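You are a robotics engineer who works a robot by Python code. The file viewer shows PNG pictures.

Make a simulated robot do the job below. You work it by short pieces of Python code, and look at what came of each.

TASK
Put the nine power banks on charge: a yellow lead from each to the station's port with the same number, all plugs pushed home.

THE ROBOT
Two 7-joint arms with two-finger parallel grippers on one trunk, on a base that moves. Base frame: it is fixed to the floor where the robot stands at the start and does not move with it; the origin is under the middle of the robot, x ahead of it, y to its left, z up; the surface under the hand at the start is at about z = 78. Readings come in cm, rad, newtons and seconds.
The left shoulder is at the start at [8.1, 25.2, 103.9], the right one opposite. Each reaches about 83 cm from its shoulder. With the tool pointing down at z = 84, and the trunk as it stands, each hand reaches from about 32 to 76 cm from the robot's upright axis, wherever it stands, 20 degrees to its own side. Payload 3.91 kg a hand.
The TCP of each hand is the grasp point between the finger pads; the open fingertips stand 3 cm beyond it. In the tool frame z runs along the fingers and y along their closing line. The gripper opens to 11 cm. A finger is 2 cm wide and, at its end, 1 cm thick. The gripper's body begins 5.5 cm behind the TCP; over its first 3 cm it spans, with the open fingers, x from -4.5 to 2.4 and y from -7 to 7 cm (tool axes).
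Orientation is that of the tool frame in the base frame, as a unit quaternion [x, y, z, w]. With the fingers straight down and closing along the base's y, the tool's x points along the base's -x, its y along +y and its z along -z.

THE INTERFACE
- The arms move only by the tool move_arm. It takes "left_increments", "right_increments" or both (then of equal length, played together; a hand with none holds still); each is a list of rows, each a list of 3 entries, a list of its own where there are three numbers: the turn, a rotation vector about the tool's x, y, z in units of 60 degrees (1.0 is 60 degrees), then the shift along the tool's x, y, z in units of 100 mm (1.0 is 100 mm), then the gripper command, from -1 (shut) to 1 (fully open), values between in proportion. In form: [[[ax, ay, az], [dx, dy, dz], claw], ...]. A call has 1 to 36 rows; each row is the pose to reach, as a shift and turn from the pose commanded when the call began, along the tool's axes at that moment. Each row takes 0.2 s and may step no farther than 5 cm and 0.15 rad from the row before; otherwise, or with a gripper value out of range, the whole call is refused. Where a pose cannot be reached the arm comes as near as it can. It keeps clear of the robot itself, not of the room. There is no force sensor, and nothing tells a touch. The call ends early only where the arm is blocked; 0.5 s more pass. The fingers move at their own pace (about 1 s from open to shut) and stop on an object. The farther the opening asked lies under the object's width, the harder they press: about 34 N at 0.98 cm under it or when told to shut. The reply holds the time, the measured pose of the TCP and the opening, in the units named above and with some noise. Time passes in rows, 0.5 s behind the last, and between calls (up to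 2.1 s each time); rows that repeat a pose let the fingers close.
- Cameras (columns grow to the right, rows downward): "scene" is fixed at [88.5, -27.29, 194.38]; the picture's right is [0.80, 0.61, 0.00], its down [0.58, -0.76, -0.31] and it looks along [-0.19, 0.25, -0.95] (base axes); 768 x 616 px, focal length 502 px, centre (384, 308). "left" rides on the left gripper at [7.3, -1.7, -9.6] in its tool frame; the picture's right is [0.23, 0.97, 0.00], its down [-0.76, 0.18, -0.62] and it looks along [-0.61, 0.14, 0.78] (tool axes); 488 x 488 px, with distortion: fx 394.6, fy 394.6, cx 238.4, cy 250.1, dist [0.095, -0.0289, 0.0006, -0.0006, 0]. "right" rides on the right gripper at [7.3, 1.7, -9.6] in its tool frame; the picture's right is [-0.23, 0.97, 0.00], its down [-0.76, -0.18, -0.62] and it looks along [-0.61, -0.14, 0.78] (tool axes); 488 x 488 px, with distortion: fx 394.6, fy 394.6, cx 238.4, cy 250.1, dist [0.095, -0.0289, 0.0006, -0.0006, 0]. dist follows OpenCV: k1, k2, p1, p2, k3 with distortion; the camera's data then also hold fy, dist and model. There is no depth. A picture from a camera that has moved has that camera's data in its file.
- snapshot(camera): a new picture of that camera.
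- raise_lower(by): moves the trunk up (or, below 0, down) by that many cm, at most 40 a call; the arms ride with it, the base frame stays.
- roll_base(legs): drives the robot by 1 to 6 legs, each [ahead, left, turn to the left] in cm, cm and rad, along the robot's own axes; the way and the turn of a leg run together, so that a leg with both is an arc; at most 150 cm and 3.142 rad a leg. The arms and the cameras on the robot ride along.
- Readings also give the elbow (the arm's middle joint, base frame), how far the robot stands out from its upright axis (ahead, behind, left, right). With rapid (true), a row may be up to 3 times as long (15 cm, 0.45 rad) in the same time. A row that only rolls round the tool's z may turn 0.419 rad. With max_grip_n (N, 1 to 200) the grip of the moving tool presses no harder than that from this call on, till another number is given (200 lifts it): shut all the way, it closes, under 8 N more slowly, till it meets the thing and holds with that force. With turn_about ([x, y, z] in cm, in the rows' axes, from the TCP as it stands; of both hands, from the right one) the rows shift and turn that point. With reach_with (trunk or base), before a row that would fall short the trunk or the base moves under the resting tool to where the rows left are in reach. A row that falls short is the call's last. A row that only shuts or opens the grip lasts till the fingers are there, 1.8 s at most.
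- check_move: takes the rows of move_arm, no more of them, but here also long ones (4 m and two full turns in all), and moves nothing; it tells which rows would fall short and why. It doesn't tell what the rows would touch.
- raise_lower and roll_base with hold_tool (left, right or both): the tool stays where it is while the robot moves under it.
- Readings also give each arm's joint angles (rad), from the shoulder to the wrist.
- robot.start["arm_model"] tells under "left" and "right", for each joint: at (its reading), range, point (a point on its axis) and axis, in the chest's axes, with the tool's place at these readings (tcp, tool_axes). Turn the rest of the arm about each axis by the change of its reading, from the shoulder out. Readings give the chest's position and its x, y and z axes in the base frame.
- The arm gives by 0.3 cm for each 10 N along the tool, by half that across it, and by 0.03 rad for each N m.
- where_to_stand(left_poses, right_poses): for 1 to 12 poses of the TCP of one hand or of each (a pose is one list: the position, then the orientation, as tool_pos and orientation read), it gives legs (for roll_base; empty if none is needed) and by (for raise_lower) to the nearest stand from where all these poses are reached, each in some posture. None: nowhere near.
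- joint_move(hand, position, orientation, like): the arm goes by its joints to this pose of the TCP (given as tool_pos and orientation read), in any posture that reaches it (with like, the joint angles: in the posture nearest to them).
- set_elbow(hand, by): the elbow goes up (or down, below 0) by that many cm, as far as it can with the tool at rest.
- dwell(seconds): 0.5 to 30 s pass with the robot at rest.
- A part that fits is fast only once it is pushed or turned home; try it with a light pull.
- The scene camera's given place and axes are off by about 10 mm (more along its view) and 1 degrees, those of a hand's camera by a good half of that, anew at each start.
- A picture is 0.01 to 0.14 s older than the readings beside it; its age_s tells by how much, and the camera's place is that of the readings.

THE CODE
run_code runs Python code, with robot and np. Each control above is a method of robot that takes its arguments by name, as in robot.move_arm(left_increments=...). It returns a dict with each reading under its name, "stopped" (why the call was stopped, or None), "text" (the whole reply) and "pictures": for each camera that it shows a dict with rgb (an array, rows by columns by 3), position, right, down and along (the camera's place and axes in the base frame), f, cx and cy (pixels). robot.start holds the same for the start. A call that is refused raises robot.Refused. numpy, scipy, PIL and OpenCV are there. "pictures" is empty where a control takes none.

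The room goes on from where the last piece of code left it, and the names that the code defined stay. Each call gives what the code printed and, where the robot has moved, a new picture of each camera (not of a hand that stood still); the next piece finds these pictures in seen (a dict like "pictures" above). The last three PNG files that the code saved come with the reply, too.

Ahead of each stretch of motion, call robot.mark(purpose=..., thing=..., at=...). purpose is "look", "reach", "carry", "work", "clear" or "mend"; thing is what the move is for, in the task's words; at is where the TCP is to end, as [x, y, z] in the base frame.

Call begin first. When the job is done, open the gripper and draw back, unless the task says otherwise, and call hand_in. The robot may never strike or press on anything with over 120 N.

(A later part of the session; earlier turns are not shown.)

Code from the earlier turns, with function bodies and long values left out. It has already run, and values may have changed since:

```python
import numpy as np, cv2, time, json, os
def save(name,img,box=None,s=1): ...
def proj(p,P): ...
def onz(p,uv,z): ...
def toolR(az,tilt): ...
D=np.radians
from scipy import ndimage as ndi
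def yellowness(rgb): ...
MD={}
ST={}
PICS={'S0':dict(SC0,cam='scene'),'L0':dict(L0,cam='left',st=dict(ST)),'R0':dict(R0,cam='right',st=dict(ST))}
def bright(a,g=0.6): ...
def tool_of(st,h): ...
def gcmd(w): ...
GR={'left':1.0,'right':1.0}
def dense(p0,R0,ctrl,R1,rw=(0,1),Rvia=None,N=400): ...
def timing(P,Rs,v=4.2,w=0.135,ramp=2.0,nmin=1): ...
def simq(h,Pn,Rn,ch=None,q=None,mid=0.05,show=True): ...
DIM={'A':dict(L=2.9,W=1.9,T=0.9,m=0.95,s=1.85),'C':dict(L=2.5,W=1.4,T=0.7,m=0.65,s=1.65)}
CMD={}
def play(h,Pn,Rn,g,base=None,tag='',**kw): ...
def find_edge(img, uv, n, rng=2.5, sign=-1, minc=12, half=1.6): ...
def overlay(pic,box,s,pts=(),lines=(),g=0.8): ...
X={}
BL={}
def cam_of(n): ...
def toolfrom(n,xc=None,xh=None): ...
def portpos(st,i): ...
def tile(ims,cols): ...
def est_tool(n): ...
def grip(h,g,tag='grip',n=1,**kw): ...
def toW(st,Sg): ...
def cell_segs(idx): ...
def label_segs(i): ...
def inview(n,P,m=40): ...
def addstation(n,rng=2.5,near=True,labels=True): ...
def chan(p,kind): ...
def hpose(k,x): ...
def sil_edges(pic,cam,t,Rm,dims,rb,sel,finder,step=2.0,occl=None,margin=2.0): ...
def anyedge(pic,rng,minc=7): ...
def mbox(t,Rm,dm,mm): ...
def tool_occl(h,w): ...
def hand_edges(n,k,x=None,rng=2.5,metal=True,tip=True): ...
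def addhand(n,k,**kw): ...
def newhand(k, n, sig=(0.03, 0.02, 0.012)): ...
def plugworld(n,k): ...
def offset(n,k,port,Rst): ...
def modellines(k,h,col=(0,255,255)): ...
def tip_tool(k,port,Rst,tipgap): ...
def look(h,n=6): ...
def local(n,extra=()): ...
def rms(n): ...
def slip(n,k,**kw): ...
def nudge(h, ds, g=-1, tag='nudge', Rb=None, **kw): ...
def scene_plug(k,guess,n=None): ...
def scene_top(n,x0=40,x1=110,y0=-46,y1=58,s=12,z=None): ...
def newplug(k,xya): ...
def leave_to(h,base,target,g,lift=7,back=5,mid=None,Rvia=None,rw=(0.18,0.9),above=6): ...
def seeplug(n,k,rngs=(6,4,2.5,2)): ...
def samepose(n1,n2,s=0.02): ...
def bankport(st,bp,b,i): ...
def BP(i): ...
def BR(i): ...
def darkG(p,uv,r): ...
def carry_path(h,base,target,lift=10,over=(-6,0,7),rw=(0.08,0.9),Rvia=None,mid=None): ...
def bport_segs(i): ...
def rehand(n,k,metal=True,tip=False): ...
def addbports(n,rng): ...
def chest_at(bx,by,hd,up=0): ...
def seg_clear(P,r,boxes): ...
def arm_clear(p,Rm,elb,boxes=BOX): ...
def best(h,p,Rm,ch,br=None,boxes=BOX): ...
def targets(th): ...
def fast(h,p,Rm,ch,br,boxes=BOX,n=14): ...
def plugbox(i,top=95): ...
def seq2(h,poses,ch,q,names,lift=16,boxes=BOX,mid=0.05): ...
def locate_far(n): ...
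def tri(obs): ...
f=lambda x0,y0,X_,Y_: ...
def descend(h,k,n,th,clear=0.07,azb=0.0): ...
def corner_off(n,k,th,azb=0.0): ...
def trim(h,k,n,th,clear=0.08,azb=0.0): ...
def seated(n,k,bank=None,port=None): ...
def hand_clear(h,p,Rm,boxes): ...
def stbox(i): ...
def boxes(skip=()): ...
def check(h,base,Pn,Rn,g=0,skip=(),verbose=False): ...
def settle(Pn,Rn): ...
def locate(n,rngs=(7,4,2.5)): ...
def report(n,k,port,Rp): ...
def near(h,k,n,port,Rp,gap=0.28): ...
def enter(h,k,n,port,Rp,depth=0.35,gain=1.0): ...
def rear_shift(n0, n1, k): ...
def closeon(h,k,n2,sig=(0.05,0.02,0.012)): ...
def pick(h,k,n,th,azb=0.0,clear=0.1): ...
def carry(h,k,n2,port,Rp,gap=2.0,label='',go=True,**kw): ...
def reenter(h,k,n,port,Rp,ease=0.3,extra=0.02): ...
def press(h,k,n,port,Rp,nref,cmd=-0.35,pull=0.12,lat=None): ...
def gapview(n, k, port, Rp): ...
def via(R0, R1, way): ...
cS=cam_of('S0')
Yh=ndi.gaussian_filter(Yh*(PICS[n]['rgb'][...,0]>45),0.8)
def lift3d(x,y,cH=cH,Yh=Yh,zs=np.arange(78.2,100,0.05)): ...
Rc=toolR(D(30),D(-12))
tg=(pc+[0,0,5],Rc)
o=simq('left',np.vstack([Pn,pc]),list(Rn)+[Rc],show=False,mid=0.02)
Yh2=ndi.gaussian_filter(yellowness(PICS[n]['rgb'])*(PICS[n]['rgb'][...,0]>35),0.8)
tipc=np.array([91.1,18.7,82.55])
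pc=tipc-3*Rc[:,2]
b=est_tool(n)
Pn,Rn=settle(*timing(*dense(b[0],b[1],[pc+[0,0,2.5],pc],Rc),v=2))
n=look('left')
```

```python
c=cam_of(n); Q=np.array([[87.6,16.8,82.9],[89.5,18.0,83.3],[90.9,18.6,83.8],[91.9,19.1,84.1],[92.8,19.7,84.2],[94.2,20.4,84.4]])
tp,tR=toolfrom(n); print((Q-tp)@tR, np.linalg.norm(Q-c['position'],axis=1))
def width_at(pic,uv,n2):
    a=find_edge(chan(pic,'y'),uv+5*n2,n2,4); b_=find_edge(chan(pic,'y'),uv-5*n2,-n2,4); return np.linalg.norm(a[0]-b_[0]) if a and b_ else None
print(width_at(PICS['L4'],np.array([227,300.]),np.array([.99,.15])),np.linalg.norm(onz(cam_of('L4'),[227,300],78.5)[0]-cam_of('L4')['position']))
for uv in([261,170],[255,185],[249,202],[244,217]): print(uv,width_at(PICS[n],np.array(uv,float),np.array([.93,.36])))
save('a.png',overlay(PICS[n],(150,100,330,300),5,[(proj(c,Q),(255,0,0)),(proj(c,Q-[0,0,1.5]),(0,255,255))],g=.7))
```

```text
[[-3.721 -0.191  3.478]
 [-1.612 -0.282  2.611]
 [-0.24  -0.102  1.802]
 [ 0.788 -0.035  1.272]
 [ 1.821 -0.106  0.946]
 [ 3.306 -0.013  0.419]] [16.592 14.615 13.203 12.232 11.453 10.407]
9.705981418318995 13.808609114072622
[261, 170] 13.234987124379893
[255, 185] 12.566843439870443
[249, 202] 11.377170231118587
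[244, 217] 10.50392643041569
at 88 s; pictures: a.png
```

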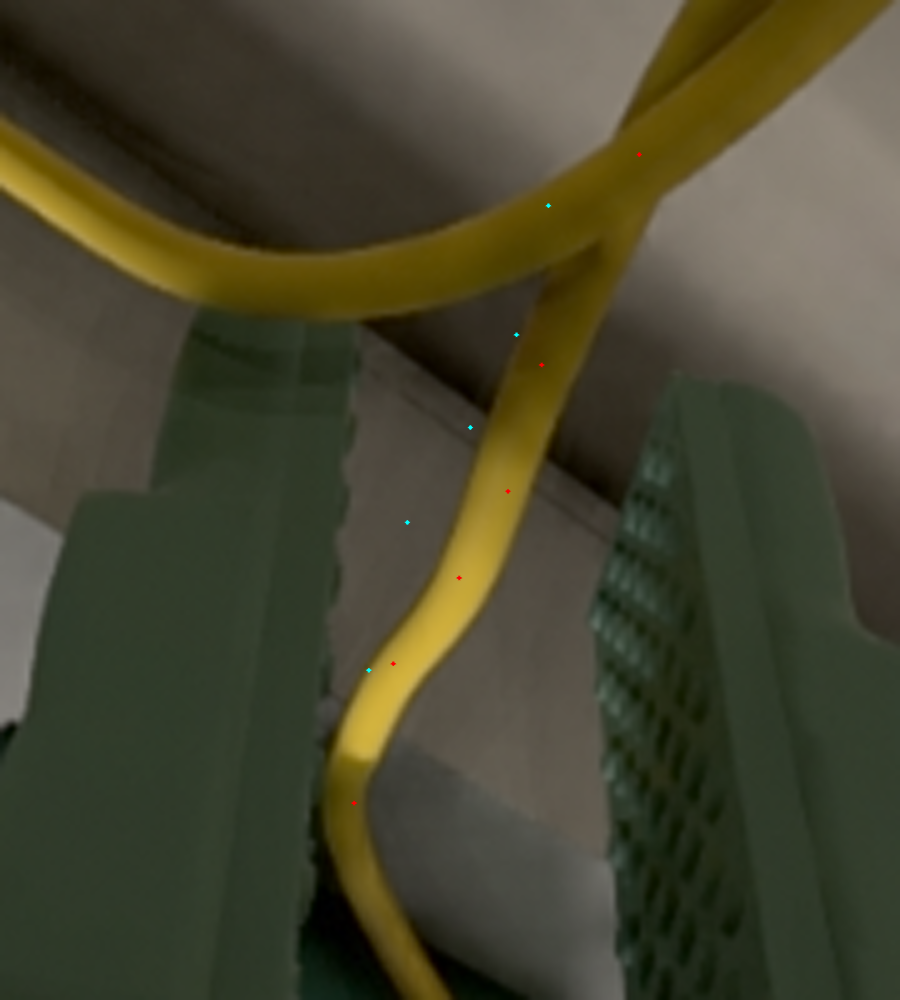

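```python
r=grip('left',-1,'pinch')
b=CMD['left']; R1_=toolR(D(82),D(5)); tg=np.array([98,-5,88.])
Pn,Rn=timing(*dense(b[0],b[1],[b[0]+[0,-2,4],[95,9,91],[98,2,89],tg],R1_,rw=(0.05,0.6)),v=2.6)
print(Pn.round(1))
if 0.1<ST['left_width']<0.5 and check('left',b,Pn,Rn,-1):
    robot.mark(purpose='mend',thing='draw the lead of power bank 4 out of the other lead',at=[float(v) for v in tg])
    r=play('left',*settle(Pn,Rn),-1,base=b,tag='draw'); n=look('left'); ns=look('scene',6)
    save('b.png',scene_top(ns,82,112,-12,44,24))
```

```text
pinch t 88.8 w 0.18 [91.74, 18.97, 85.42]
[[91.7 18.7 86. ]
 [91.9 17.6 87.1]
 [92.3 16.3 88. ]
 [92.7 15.  88.6]
 [93.2 13.7 89. ]
 [93.7 12.3 89.3]
 [94.3 10.8 89.5]
 [94.9  8.9 89.6]
 [95.7  6.7 89.6]
 [96.4  4.4 89.4]
 [97.   2.1 89.1]
 [97.5 -0.3 88.8]
 [97.9 -2.6 88.4]
 [98.  -4.4 88.1]
 [98.  -5.  88. ]]
rows 15 sim err 0.00 margins [0.97 0.81 0.88 0.99 1.13 0.51 1.02] end q [ 1.96  0.41 -1.67  1.03  1.52 -1.49 -0.77] elbow [ 77.  16. 111.]
 clear arm 6.4 (row 14) hand 1.7 (row 0) tips [0, 1, 2, 3, 3, 4, 4, 5, 6, 6, 6, 6, 5, 5, 5]
  every row is in reach
draw rows 16 t 92.2 pos [97.85 -4.99 87.78] err [-0.15  0.01 -0.22] rot [-0.003  0.002 -0.009] w 0.18 q [1.976, 0.407, -1.714, 1.033, 1.552, -1.464, -0.77] chest [34.64, -7.37, 114.89]
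at 92 s; pictures: scene, left, b.png
```

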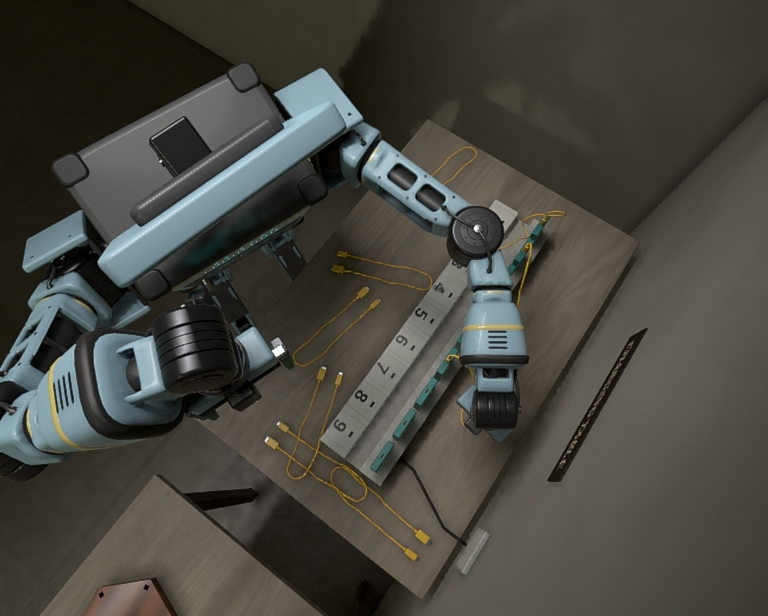

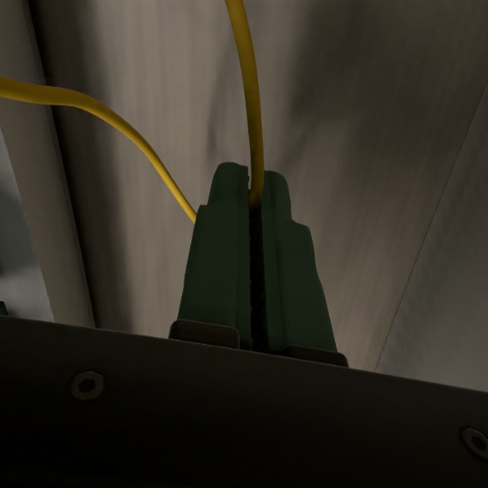

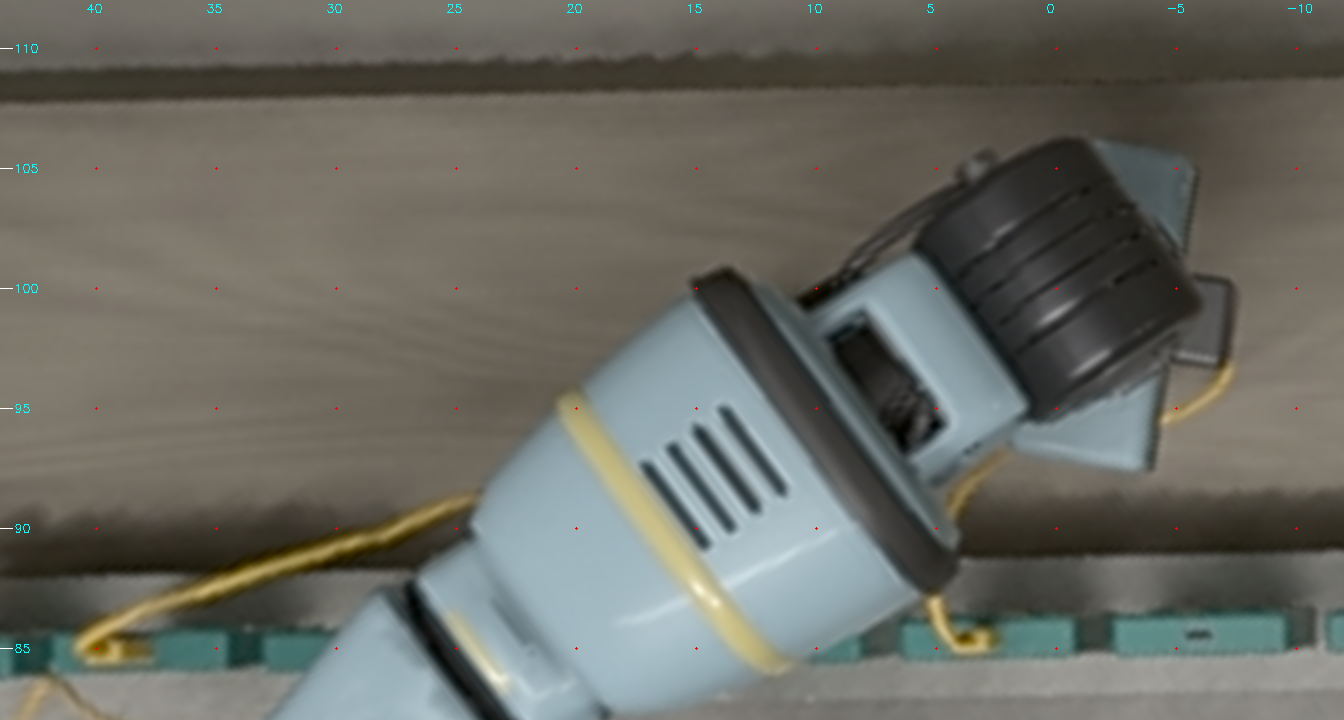

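```python
b=CMD['left']; R2_=toolR(D(86),D(38)); tg=np.array([96.6,-2.5,87.])-2*R2_[:,2]
Pn,Rn=settle(*timing(*dense(b[0],b[1],[tg],R2_)))
if check('left',b,Pn,Rn,-1):
    robot.mark(purpose='look',thing='the two hooked leads behind the rack',at=[float(v) for v in tg])
    r=play('left',Pn,Rn,-1,base=b,tag='lean'); n=look('left'); ns=look('scene',6)
    save('b.png',scene_top(ns,82,112,-12,44,24)); save('a.png',overlay(PICS[n],(0,0,488,380),2.4,g=.7))
```

```text
rows 8 sim err 0.00 margins [0.96 0.53 0.63 0.76 1.32 0.2  2.25] end q [ 2.    0.13 -1.94  0.8   1.4  -1.8  -0.67] elbow [ 76.   7. 112.]
 clear arm 6.6 (row 0) hand 2.5 (row 6) tips [5, 5, 6, 6, 6, 6, 6, 6]
  every row is in reach
lean rows 8 t 94.2 pos [96.27 -3.53 88.51] err [-0.24  0.2  -0.07] rot [ 0.002 -0.004 -0.011] w 0.18 q [1.991, 0.136, -1.946, 0.822, 1.4, -1.796, -0.661] chest [34.53, -7.37, 115.1]
at 94 s; pictures: scene, left, b.png, a.png
```

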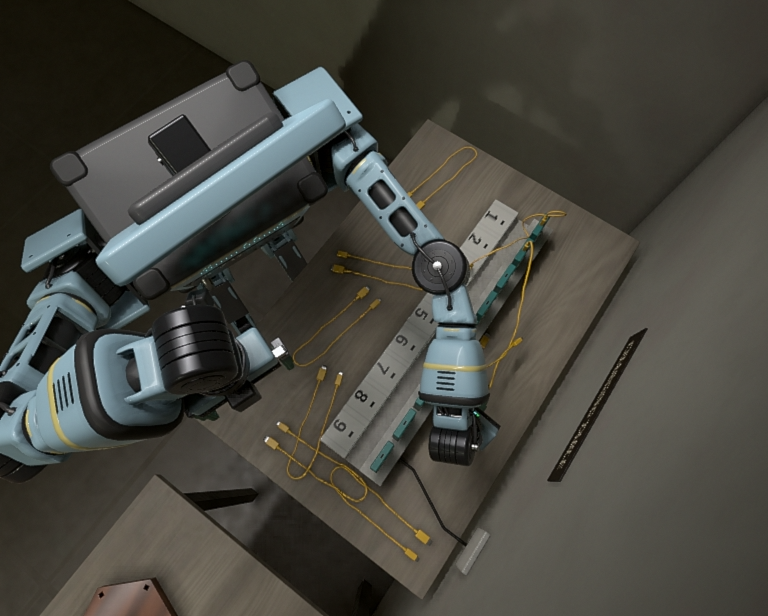

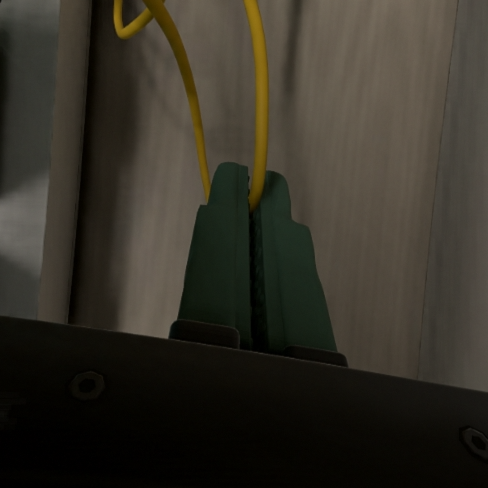

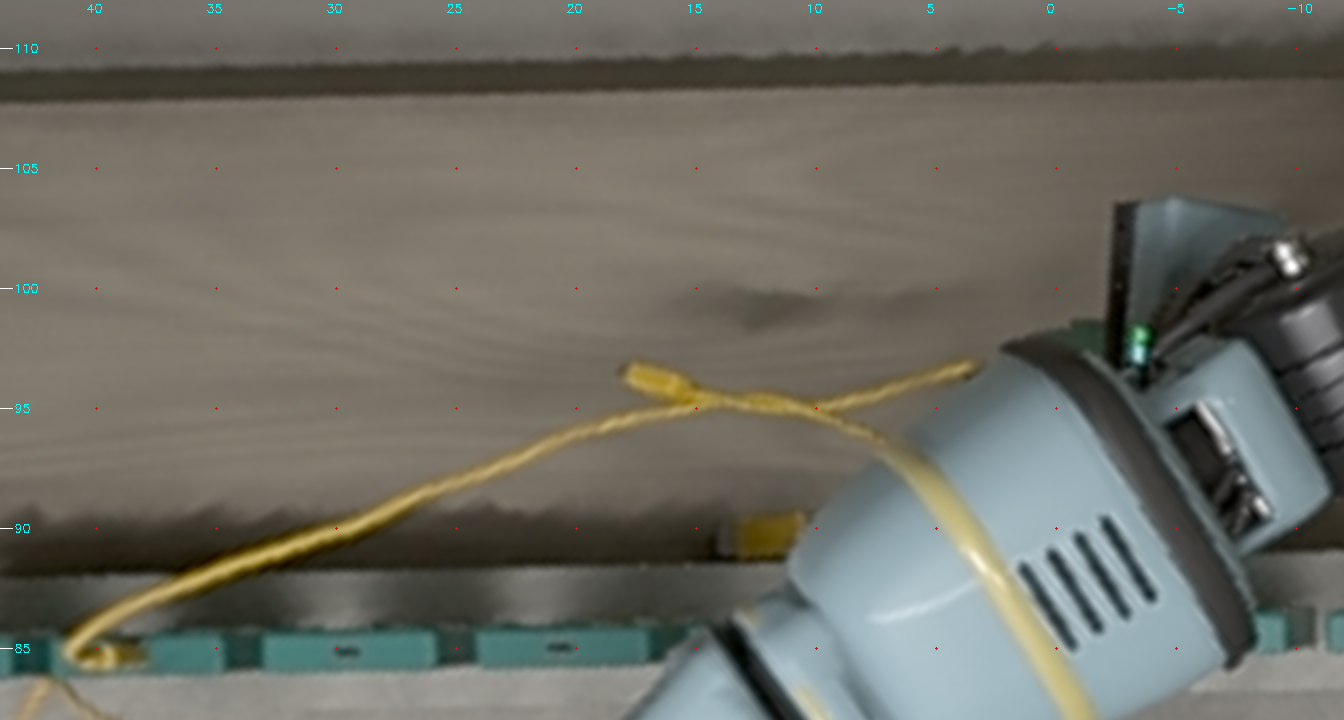

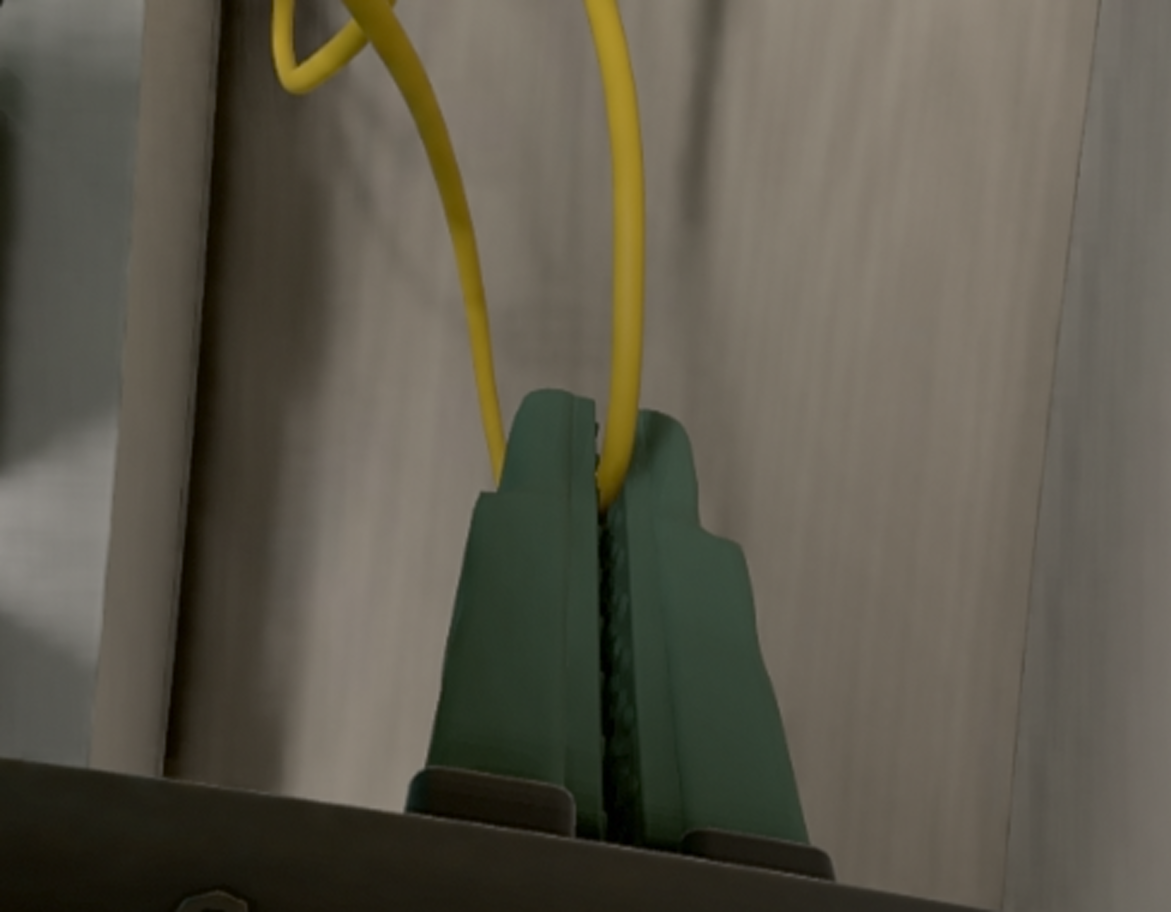

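```python
b=CMD['left']; R3_=toolR(D(84),D(28)); tg=b[0]+[1.5,-2.5,14]
Pn,Rn=timing(*dense(b[0],b[1],[b[0]+[1,0,9],tg],R3_),v=2.6); Pn,Rn=settle(*settle(Pn,Rn))
if check('left',b,Pn,Rn,-1):
    robot.mark(purpose='mend',thing='lift the lead of power bank 4 free of the other lead',at=[float(v) for v in tg])
    r=play('left',Pn,Rn,-1,base=b,tag='lift'); n=look('left'); ns=look('scene',6)
    save('b.png',scene_top(ns,82,112,-12,44,24)); save('a.png',overlay(PICS[n],(0,0,488,380),2.4,g=.7))
```

```text
rows 10 sim err 0.00 margins [0.76 0.53 0.63 0.72 1.34 0.12 2.18] end q [ 2.21  0.13 -1.85  0.75  1.53 -1.88 -0.82] elbow [ 76.   7. 119.]
 clear arm 7.1 (row 7) hand 2.9 (row 0) tips [7, 8, 9, 10, 10, 11, 11, 11, 11, 11]
  every row is in reach
lift rows 10 t 96.4 pos [ 97.7   -6.12 102.52] err [-0.31  0.11 -0.06] rot [-0.007  0.001 -0.008] w 0.18 q [2.204, 0.152, -1.805, 0.791, 1.497, -1.894, -0.806] chest [34.5, -7.26, 115.2]
at 100 s; pictures: scene, left, b.png, a.png
```

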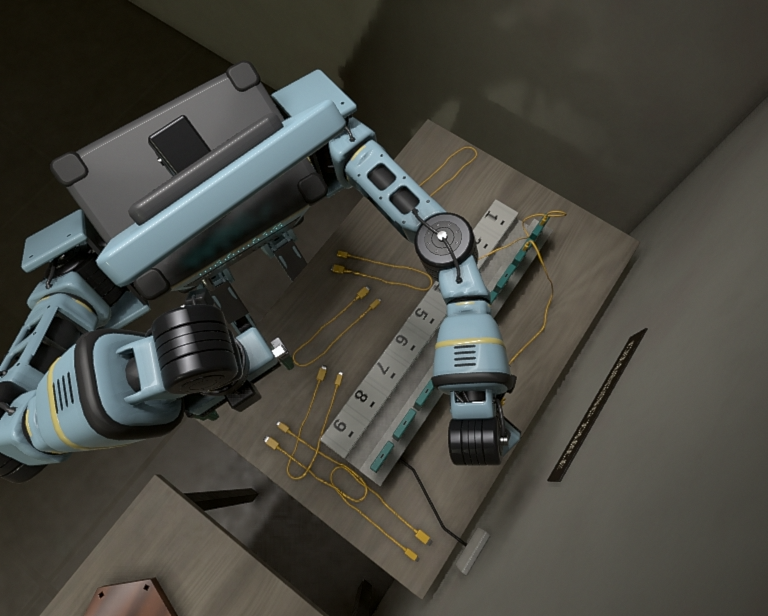

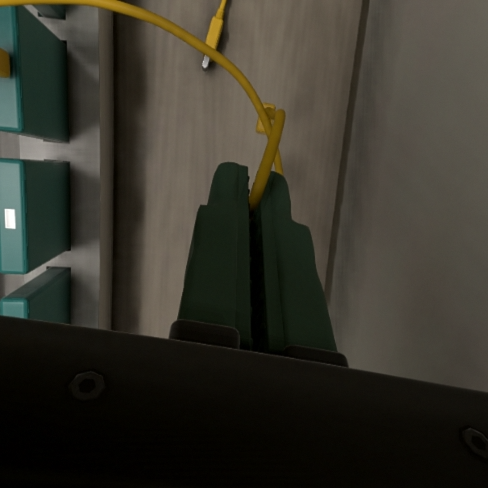

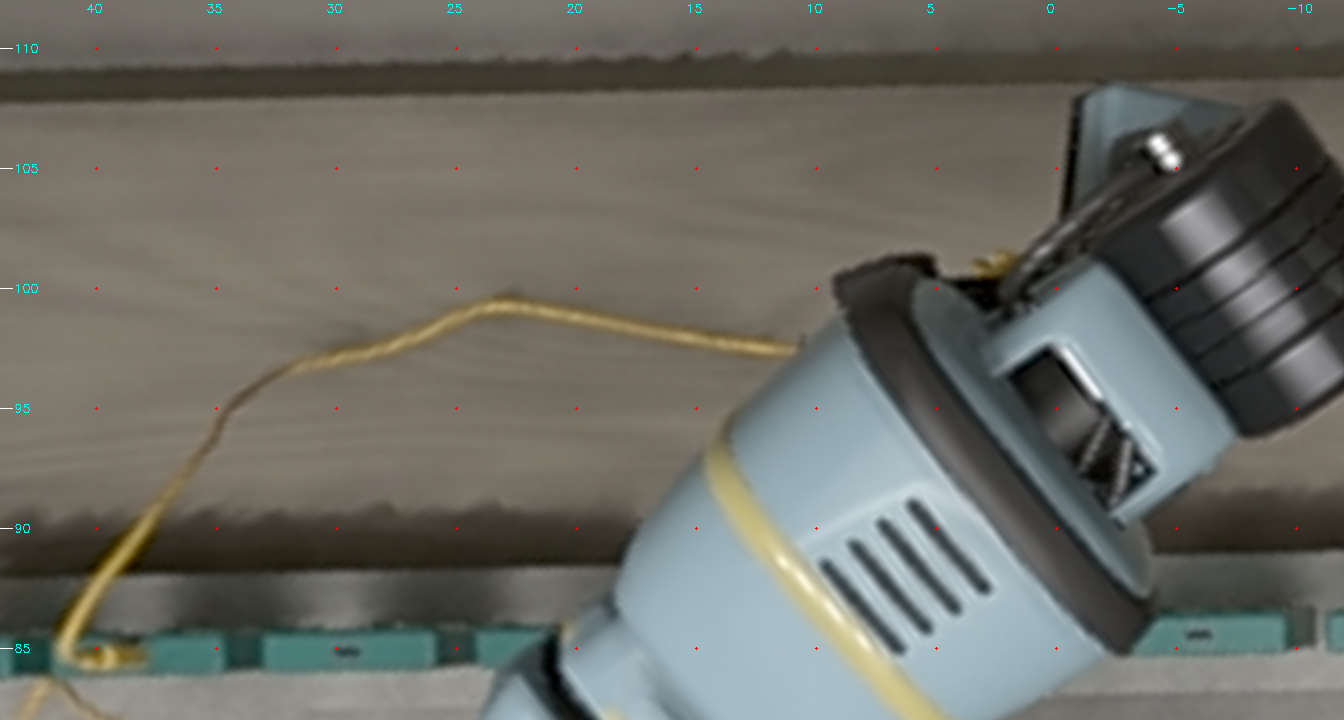

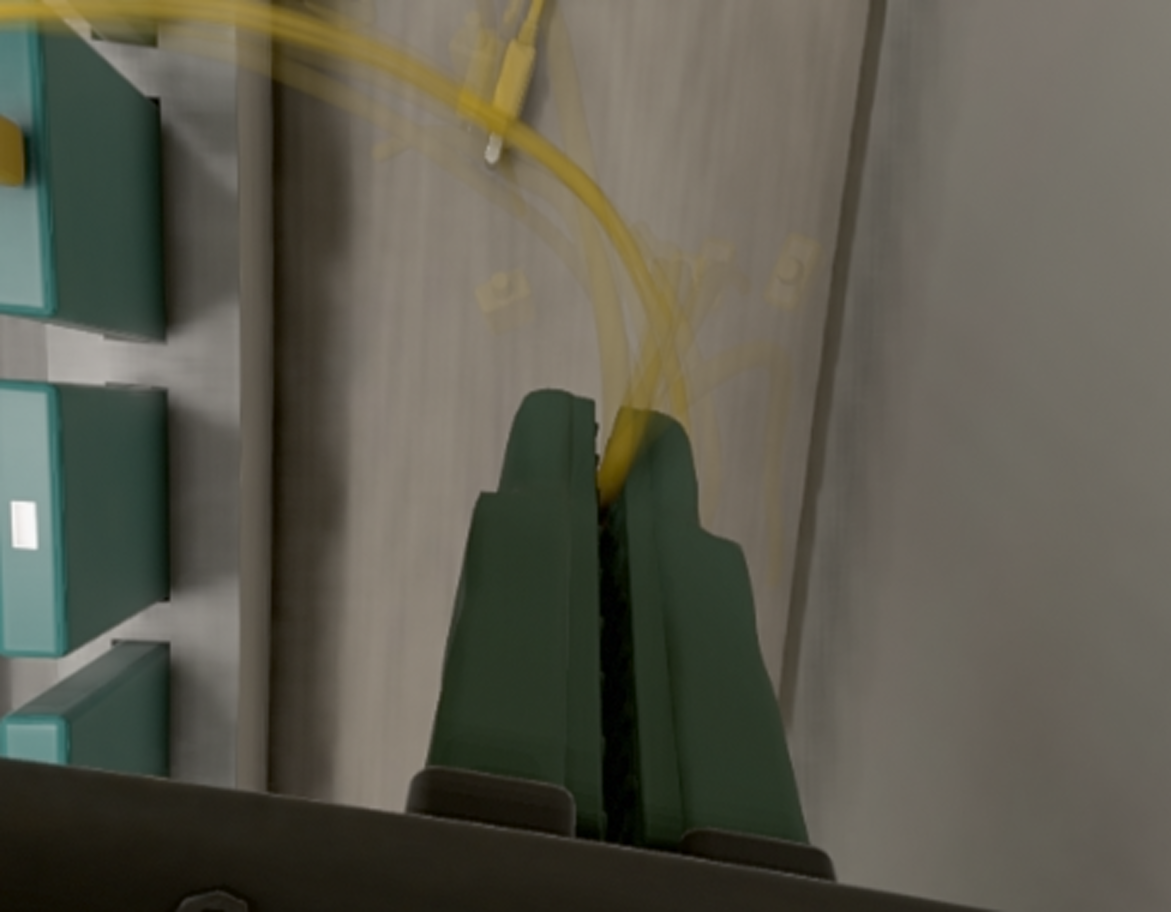

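```python
import inspect
import dis
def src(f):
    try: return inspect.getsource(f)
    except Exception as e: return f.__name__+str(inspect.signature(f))
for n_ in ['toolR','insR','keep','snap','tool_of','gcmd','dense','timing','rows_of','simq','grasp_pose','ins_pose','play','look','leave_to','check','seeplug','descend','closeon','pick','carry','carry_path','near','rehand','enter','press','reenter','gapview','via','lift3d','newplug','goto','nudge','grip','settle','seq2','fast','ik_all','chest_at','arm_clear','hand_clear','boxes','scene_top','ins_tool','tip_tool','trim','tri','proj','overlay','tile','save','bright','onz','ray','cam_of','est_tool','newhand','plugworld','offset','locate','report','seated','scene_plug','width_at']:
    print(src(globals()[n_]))
```

```text
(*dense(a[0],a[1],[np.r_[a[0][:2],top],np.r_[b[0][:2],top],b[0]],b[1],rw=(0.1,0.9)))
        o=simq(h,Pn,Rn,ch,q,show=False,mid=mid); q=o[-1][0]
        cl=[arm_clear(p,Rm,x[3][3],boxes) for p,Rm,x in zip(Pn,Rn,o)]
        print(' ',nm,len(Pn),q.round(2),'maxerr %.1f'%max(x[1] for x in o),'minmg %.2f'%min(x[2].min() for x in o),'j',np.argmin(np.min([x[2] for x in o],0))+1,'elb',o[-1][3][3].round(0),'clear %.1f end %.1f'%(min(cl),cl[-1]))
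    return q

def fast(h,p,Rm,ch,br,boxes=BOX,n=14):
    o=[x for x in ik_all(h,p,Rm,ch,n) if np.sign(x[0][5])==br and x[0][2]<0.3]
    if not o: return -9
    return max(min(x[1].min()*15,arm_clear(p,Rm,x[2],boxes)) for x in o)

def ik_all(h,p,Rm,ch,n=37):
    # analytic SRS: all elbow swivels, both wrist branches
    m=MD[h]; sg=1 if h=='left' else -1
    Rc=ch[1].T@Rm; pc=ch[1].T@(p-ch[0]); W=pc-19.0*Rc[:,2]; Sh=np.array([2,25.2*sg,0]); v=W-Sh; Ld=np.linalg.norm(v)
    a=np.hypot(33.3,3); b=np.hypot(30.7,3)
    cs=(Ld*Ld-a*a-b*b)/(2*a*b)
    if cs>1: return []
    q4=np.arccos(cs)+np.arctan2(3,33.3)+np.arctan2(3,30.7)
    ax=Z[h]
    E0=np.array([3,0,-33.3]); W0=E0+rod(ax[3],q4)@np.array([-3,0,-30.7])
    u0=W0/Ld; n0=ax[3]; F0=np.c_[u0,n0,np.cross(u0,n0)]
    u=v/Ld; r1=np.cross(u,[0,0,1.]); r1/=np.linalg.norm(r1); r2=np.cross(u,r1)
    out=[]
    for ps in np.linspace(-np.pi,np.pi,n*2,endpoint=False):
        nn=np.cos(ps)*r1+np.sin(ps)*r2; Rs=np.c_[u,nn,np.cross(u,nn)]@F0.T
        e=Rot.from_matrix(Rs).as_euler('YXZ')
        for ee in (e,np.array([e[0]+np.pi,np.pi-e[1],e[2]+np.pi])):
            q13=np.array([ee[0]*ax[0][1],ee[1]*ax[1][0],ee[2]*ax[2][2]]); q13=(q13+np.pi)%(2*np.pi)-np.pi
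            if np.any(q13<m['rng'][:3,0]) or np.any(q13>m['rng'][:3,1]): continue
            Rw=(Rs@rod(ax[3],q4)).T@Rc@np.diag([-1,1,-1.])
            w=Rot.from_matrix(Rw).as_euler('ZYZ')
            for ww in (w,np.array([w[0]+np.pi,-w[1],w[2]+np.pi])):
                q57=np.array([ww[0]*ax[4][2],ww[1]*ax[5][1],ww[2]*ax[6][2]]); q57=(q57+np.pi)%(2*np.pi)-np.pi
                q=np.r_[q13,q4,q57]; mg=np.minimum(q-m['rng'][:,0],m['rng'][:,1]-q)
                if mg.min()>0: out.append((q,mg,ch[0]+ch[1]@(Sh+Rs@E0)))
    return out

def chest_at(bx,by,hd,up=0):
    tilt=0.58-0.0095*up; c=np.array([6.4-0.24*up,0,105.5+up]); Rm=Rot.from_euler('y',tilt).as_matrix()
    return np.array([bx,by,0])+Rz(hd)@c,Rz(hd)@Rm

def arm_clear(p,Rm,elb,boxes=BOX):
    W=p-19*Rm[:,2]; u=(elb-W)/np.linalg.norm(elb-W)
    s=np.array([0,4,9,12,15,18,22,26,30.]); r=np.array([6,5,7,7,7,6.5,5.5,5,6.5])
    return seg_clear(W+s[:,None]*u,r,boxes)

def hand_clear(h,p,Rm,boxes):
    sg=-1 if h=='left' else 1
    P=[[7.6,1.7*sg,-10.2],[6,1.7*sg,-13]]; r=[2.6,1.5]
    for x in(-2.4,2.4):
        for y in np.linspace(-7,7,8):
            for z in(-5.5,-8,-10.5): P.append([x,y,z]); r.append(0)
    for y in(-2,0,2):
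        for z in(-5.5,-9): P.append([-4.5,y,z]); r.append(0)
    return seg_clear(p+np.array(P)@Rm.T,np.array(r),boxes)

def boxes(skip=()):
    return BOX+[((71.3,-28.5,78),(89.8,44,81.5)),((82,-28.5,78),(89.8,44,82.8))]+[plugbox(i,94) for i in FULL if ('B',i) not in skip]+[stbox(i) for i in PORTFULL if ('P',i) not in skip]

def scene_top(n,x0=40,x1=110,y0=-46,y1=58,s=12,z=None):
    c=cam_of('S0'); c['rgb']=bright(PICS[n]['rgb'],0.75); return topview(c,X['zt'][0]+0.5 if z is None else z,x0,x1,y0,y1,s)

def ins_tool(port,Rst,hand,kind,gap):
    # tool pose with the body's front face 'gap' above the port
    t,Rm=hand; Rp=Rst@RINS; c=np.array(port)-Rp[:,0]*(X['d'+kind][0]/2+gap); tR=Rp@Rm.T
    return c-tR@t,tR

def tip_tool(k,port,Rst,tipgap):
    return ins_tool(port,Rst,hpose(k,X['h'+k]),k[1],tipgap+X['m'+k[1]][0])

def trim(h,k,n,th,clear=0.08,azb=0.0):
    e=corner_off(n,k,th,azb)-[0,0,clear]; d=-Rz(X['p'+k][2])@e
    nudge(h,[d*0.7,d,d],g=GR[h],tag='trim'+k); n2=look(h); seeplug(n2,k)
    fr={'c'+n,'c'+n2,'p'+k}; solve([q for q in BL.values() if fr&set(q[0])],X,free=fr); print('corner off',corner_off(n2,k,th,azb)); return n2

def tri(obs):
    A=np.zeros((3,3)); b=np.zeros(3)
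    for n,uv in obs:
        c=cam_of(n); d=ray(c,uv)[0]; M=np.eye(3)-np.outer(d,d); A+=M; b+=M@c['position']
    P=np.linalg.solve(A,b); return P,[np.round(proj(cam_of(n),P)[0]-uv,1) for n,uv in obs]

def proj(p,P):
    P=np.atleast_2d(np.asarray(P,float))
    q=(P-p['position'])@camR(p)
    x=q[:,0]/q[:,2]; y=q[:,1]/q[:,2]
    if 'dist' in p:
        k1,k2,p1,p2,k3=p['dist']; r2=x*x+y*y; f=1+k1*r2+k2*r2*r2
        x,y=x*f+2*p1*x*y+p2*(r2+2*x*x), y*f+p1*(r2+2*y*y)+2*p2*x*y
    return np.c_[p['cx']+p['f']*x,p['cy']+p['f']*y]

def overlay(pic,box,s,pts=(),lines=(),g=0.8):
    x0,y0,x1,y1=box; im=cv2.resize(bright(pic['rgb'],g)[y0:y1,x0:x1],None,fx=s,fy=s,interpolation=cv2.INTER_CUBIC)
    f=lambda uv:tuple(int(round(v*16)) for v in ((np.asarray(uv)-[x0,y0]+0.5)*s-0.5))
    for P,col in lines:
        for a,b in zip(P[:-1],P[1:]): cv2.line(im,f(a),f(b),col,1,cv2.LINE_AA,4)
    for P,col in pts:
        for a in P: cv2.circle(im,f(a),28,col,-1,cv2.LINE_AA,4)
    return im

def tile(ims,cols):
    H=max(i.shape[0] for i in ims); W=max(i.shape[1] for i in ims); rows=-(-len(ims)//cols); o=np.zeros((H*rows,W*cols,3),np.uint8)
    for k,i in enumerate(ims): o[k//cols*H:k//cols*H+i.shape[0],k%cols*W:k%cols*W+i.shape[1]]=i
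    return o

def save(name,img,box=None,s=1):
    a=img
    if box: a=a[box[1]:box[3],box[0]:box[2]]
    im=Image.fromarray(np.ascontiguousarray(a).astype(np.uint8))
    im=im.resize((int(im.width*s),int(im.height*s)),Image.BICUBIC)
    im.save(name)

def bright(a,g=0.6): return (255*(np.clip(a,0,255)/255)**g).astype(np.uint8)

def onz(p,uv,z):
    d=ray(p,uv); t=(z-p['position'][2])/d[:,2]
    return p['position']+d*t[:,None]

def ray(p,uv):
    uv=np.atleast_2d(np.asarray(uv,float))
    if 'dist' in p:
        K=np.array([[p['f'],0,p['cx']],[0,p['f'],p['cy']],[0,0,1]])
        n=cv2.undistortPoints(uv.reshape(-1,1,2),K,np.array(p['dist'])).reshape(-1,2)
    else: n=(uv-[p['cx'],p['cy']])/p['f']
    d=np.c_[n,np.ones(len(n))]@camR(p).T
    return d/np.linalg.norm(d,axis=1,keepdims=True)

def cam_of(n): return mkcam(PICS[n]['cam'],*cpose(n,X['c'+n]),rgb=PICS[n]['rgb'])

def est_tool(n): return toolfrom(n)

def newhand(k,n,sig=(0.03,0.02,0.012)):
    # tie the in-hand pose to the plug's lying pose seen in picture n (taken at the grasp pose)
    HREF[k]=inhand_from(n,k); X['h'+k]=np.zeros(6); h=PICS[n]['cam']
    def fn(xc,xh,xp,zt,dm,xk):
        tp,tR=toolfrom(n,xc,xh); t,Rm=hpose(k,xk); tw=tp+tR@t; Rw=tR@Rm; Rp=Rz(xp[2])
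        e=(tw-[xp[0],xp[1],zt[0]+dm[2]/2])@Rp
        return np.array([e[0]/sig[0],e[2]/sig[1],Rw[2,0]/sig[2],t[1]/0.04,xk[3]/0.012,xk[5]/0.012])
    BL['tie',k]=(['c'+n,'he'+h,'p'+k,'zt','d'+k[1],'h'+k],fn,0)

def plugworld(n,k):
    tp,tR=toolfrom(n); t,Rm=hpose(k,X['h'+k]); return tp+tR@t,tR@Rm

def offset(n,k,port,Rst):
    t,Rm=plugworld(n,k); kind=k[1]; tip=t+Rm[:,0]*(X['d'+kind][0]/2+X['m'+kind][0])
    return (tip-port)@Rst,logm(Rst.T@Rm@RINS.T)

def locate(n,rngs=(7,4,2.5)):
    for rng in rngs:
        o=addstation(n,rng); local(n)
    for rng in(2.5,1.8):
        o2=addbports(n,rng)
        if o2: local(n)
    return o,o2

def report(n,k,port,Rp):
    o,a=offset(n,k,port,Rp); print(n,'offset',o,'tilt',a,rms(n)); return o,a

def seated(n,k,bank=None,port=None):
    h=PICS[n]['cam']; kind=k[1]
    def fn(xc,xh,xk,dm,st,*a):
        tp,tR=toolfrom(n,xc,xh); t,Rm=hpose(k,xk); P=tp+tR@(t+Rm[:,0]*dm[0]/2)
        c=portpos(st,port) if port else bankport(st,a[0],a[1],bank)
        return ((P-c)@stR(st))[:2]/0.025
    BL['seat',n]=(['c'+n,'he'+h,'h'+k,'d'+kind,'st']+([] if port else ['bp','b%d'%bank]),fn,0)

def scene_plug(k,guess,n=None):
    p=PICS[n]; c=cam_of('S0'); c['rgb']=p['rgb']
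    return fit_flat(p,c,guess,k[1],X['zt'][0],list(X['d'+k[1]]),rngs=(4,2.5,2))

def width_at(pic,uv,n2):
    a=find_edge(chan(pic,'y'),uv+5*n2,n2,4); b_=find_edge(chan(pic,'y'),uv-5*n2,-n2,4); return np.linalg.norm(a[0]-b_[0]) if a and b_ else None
at 100 s; pictures: none, as the robot has not moved
```

```python
for key in [q for q in BL if 'cL52' in BL[q][0]]: del BL[key]
n=look('left'); ns=look('scene',6); print(n,ns)
save('a.png',bright(PICS[n]['rgb'],0.8),None,2)
save('b.png',scene_top(ns))
save('c.png',bright(PICS[ns]['rgb'],0.8),None,1.6)
print(ST['text'])
```

```text
L53 S17
time_s: 96.4
left_tool_pos: [97.7, -6.12, 102.52]
left_orientation: [0.724, 0.647, 0.178, -0.159]
left_width: 0.18
left_joint angles: [2.204, 0.152, -1.805, 0.791, 1.497, -1.894, -0.806]
left_elbow: [75.8, 7.77, 119.35]
right_tool_pos: [67.21, -28.6, 127.98]
right_orientation: [0.156, 0.988, 0.0, 0.0]
right_width: 11.0
right_joint angles: [2.628, 0.403, -1.363, 1.506, -0.997, 2.004, -1.848]
right_elbow: [49.79, -49.59, 132.42]
left joints allow a turn about the tool's z of: [2.094, -3.84]
trunk travel left (down, up): [-40.5, 11.0]
robot x, y, heading: [30.49, -5.96, -0.32]
stands out: [71.4, 28.9, 35.0, 42.7]
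chest position: [34.5, -7.26, 115.2]
chest axes: [[0.8528, -0.2774, -0.4425], [0.3093, 0.951, -0.0001], [0.4208, -0.1368, 0.8968]]
at 100 s; pictures: a.png, b.png, c.png
```

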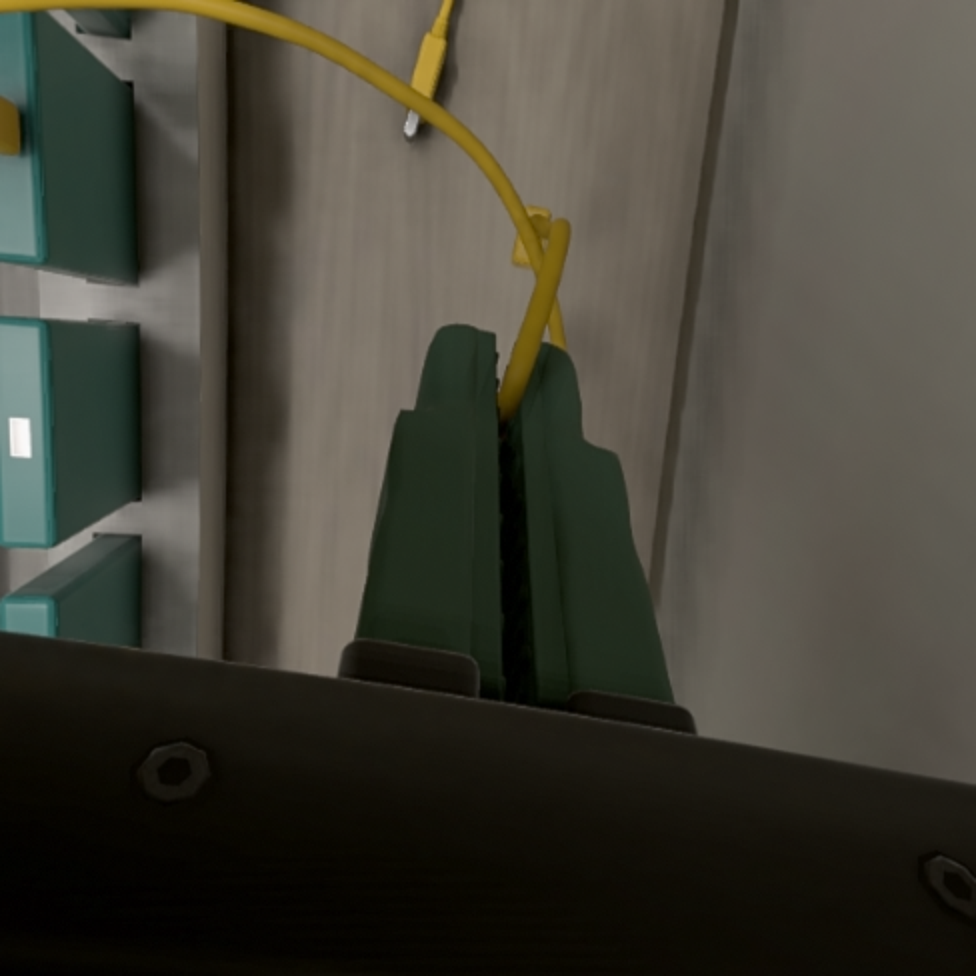

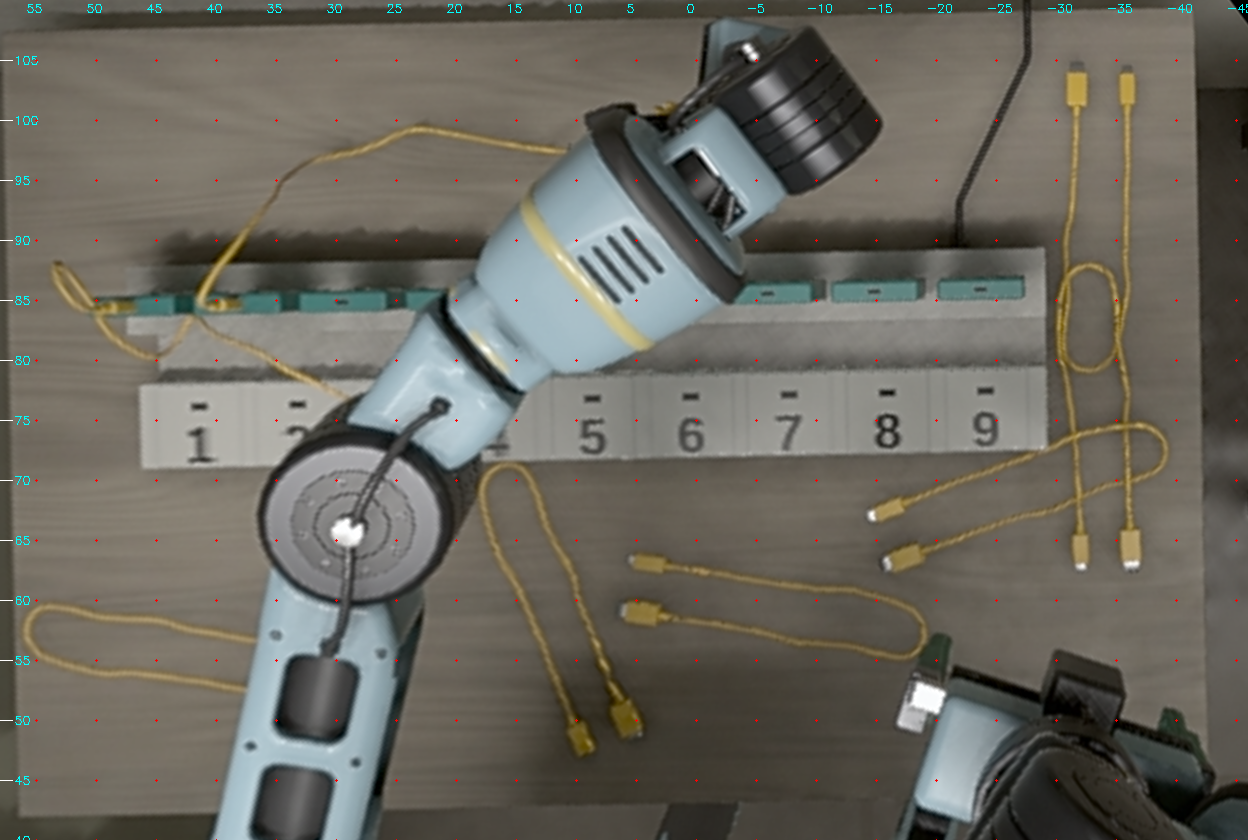

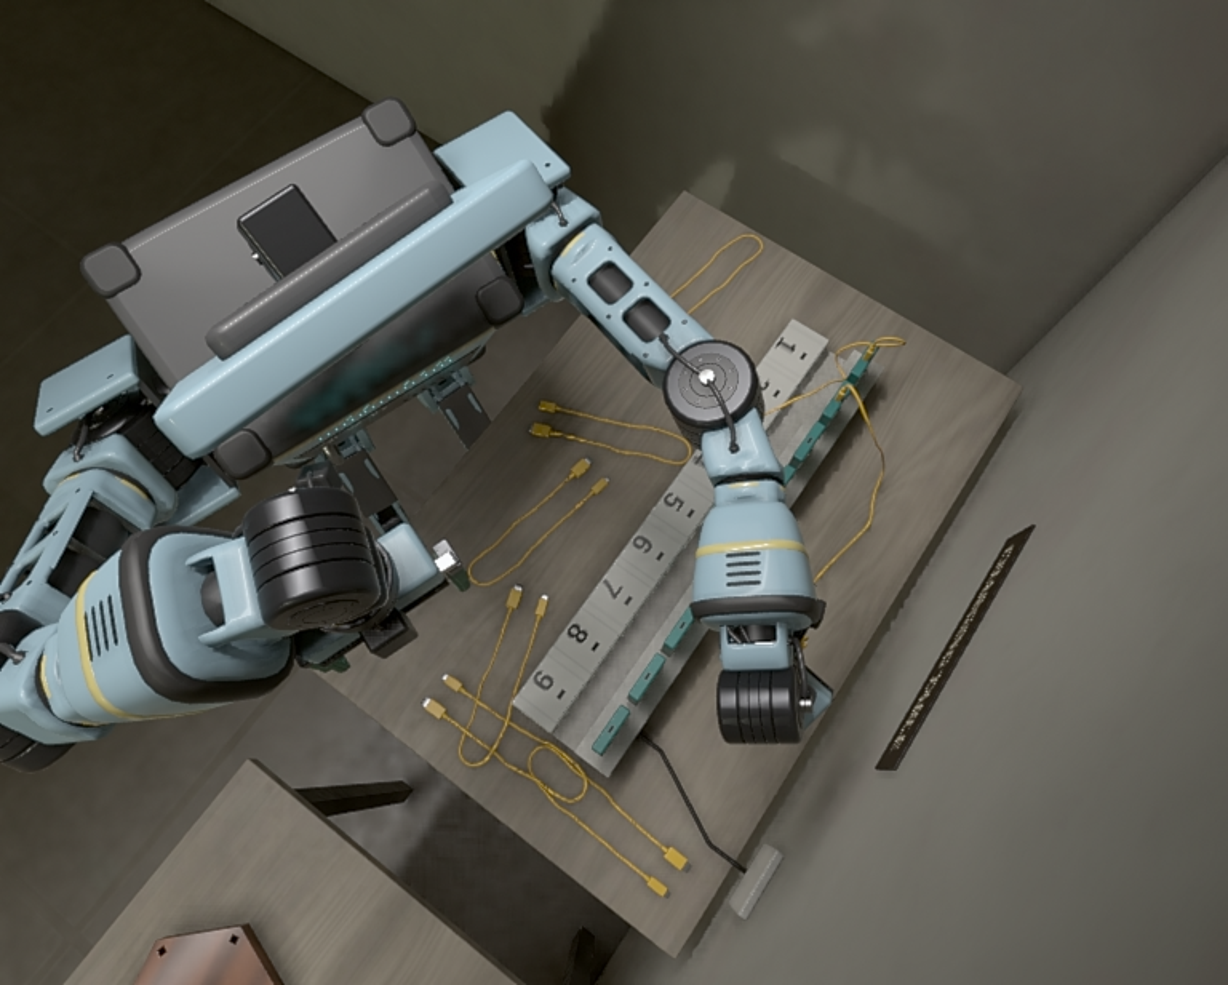

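```python
p=PICS['L53']; c=cam_of('L53')
save('a.png',tile([overlay(p,(240,85,300,185),9,g=0.7),overlay(p,(185,0,245,100),9,g=0.7)],2))
print(c['position'],c['along'])
for uv in[(206,67),(213,47),(217,18),(226,0)]: print(uv,onz(c,uv,79.4),onz(c,uv,79.85))
for z in(82,84,86,88,90,92): print(z,onz(c,(268,106),z),onz(c,(262,132),z-2.7))
save('b.png',bright(PICS['S17']['rgb'],0.7),(160,330,320,440),7)
for i in range(1,10): print(i,portpos(X['st'],i),BP(i),X['b%d'%i])
print(X['bp'],X['dA'],X['dC'],X['mA'],X['mC'],DIM,MD['left']['rng'].T,MD['right']['rng'].T)
```

```text
[ 96.322  -4.319 113.822] [ 0.113 -0.189 -0.976]
(206, 67) [[96.324  3.676 79.4  ]] [[96.324  3.571 79.85 ]]
(213, 47) [[96.768  5.167 79.4  ]] [[96.762  5.043 79.85 ]]
(217, 18) [[96.924  7.206 79.4  ]] [[96.916  7.055 79.85 ]]
(226, 0) [[97.516  8.501 79.4  ]] [[97.5    8.333 79.85 ]]
82 [[101.228   0.923  82.   ]] [[101.367  -0.719  79.3  ]]
84 [[100.92    0.593  84.   ]] [[101.074  -0.927  81.3  ]]
86 [[100.611   0.264  86.   ]] [[100.782  -1.136  83.3  ]]
88 [[100.303  -0.066  88.   ]] [[100.49   -1.344  85.3  ]]
90 [[99.995 -0.395 90.   ]] [[100.198  -1.553  87.3  ]]
92 [[99.686 -0.725 92.   ]] [[99.905 -1.762 89.3  ]]
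1 [76.456 39.798 81.476] [84.934 39.961 90.188] [-0.008 -0.007  0.001]
2 [76.616 31.802 81.476] [85.093 31.967 90.188] [-0.009 -0.004  0.004]
3 [76.776 23.805 81.476] [85.27  23.969 90.188] [ 0.009 -0.006 -0.   ]
4 [76.936 15.808 81.476] [85.417 15.964 90.188] [-0.005 -0.014  0.   ]
5 [77.096  7.811 81.476] [85.584  7.978 90.188] [ 0.002 -0.003  0.   ]
6 [77.256 -0.185 81.476] [85.744 -0.012 90.188] [0.003 0.003 0.   ]
7 [77.416 -8.182 81.476] [85.904 -8.011 90.188] [0.003 0.002 0.   ]
8 [ 77.576 -16.179  81.476] [ 86.06  -16.014  90.188] [-0.002 -0.005  0.   ]
9 [ 77.736 -24.175  81.476] [ 86.229 -24.004  90.188] [ 0.007  0.001 -0.001]
[8.488 8.712 0.147 0.45 ] [2.746 1.641 0.75 ] [2.53  1.231 0.696] [0.862 1.164 0.448] [0.615 0.81  0.26 ] {'A': {'L': np.float64(2.7456494047576907), 'W': np.float64(1.6414850524614282), 'T': np.float64(0.7498286048049358), 'm': 0.95, 's': 1.8}, 'C': {'L': np.float64(2.530262002438785), 'W': np.float64(1.231030179873218), 'T': np.float64(0.6957150973393399), 'm': 0.65, 's': 1.65}} [[-1.152 -0.401 -2.566  0.035 -2.862 -2.007 -3.002]
 [ 2.967  2.566  2.566  2.513  2.862  2.007  3.002]] [[-1.152 -0.401 -2.566  0.035 -2.862 -2.007 -3.002]
 [ 2.967  2.566  2.566  2.513  2.862  2.007  3.002]]
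at 100 s; pictures: a.png, b.png
```

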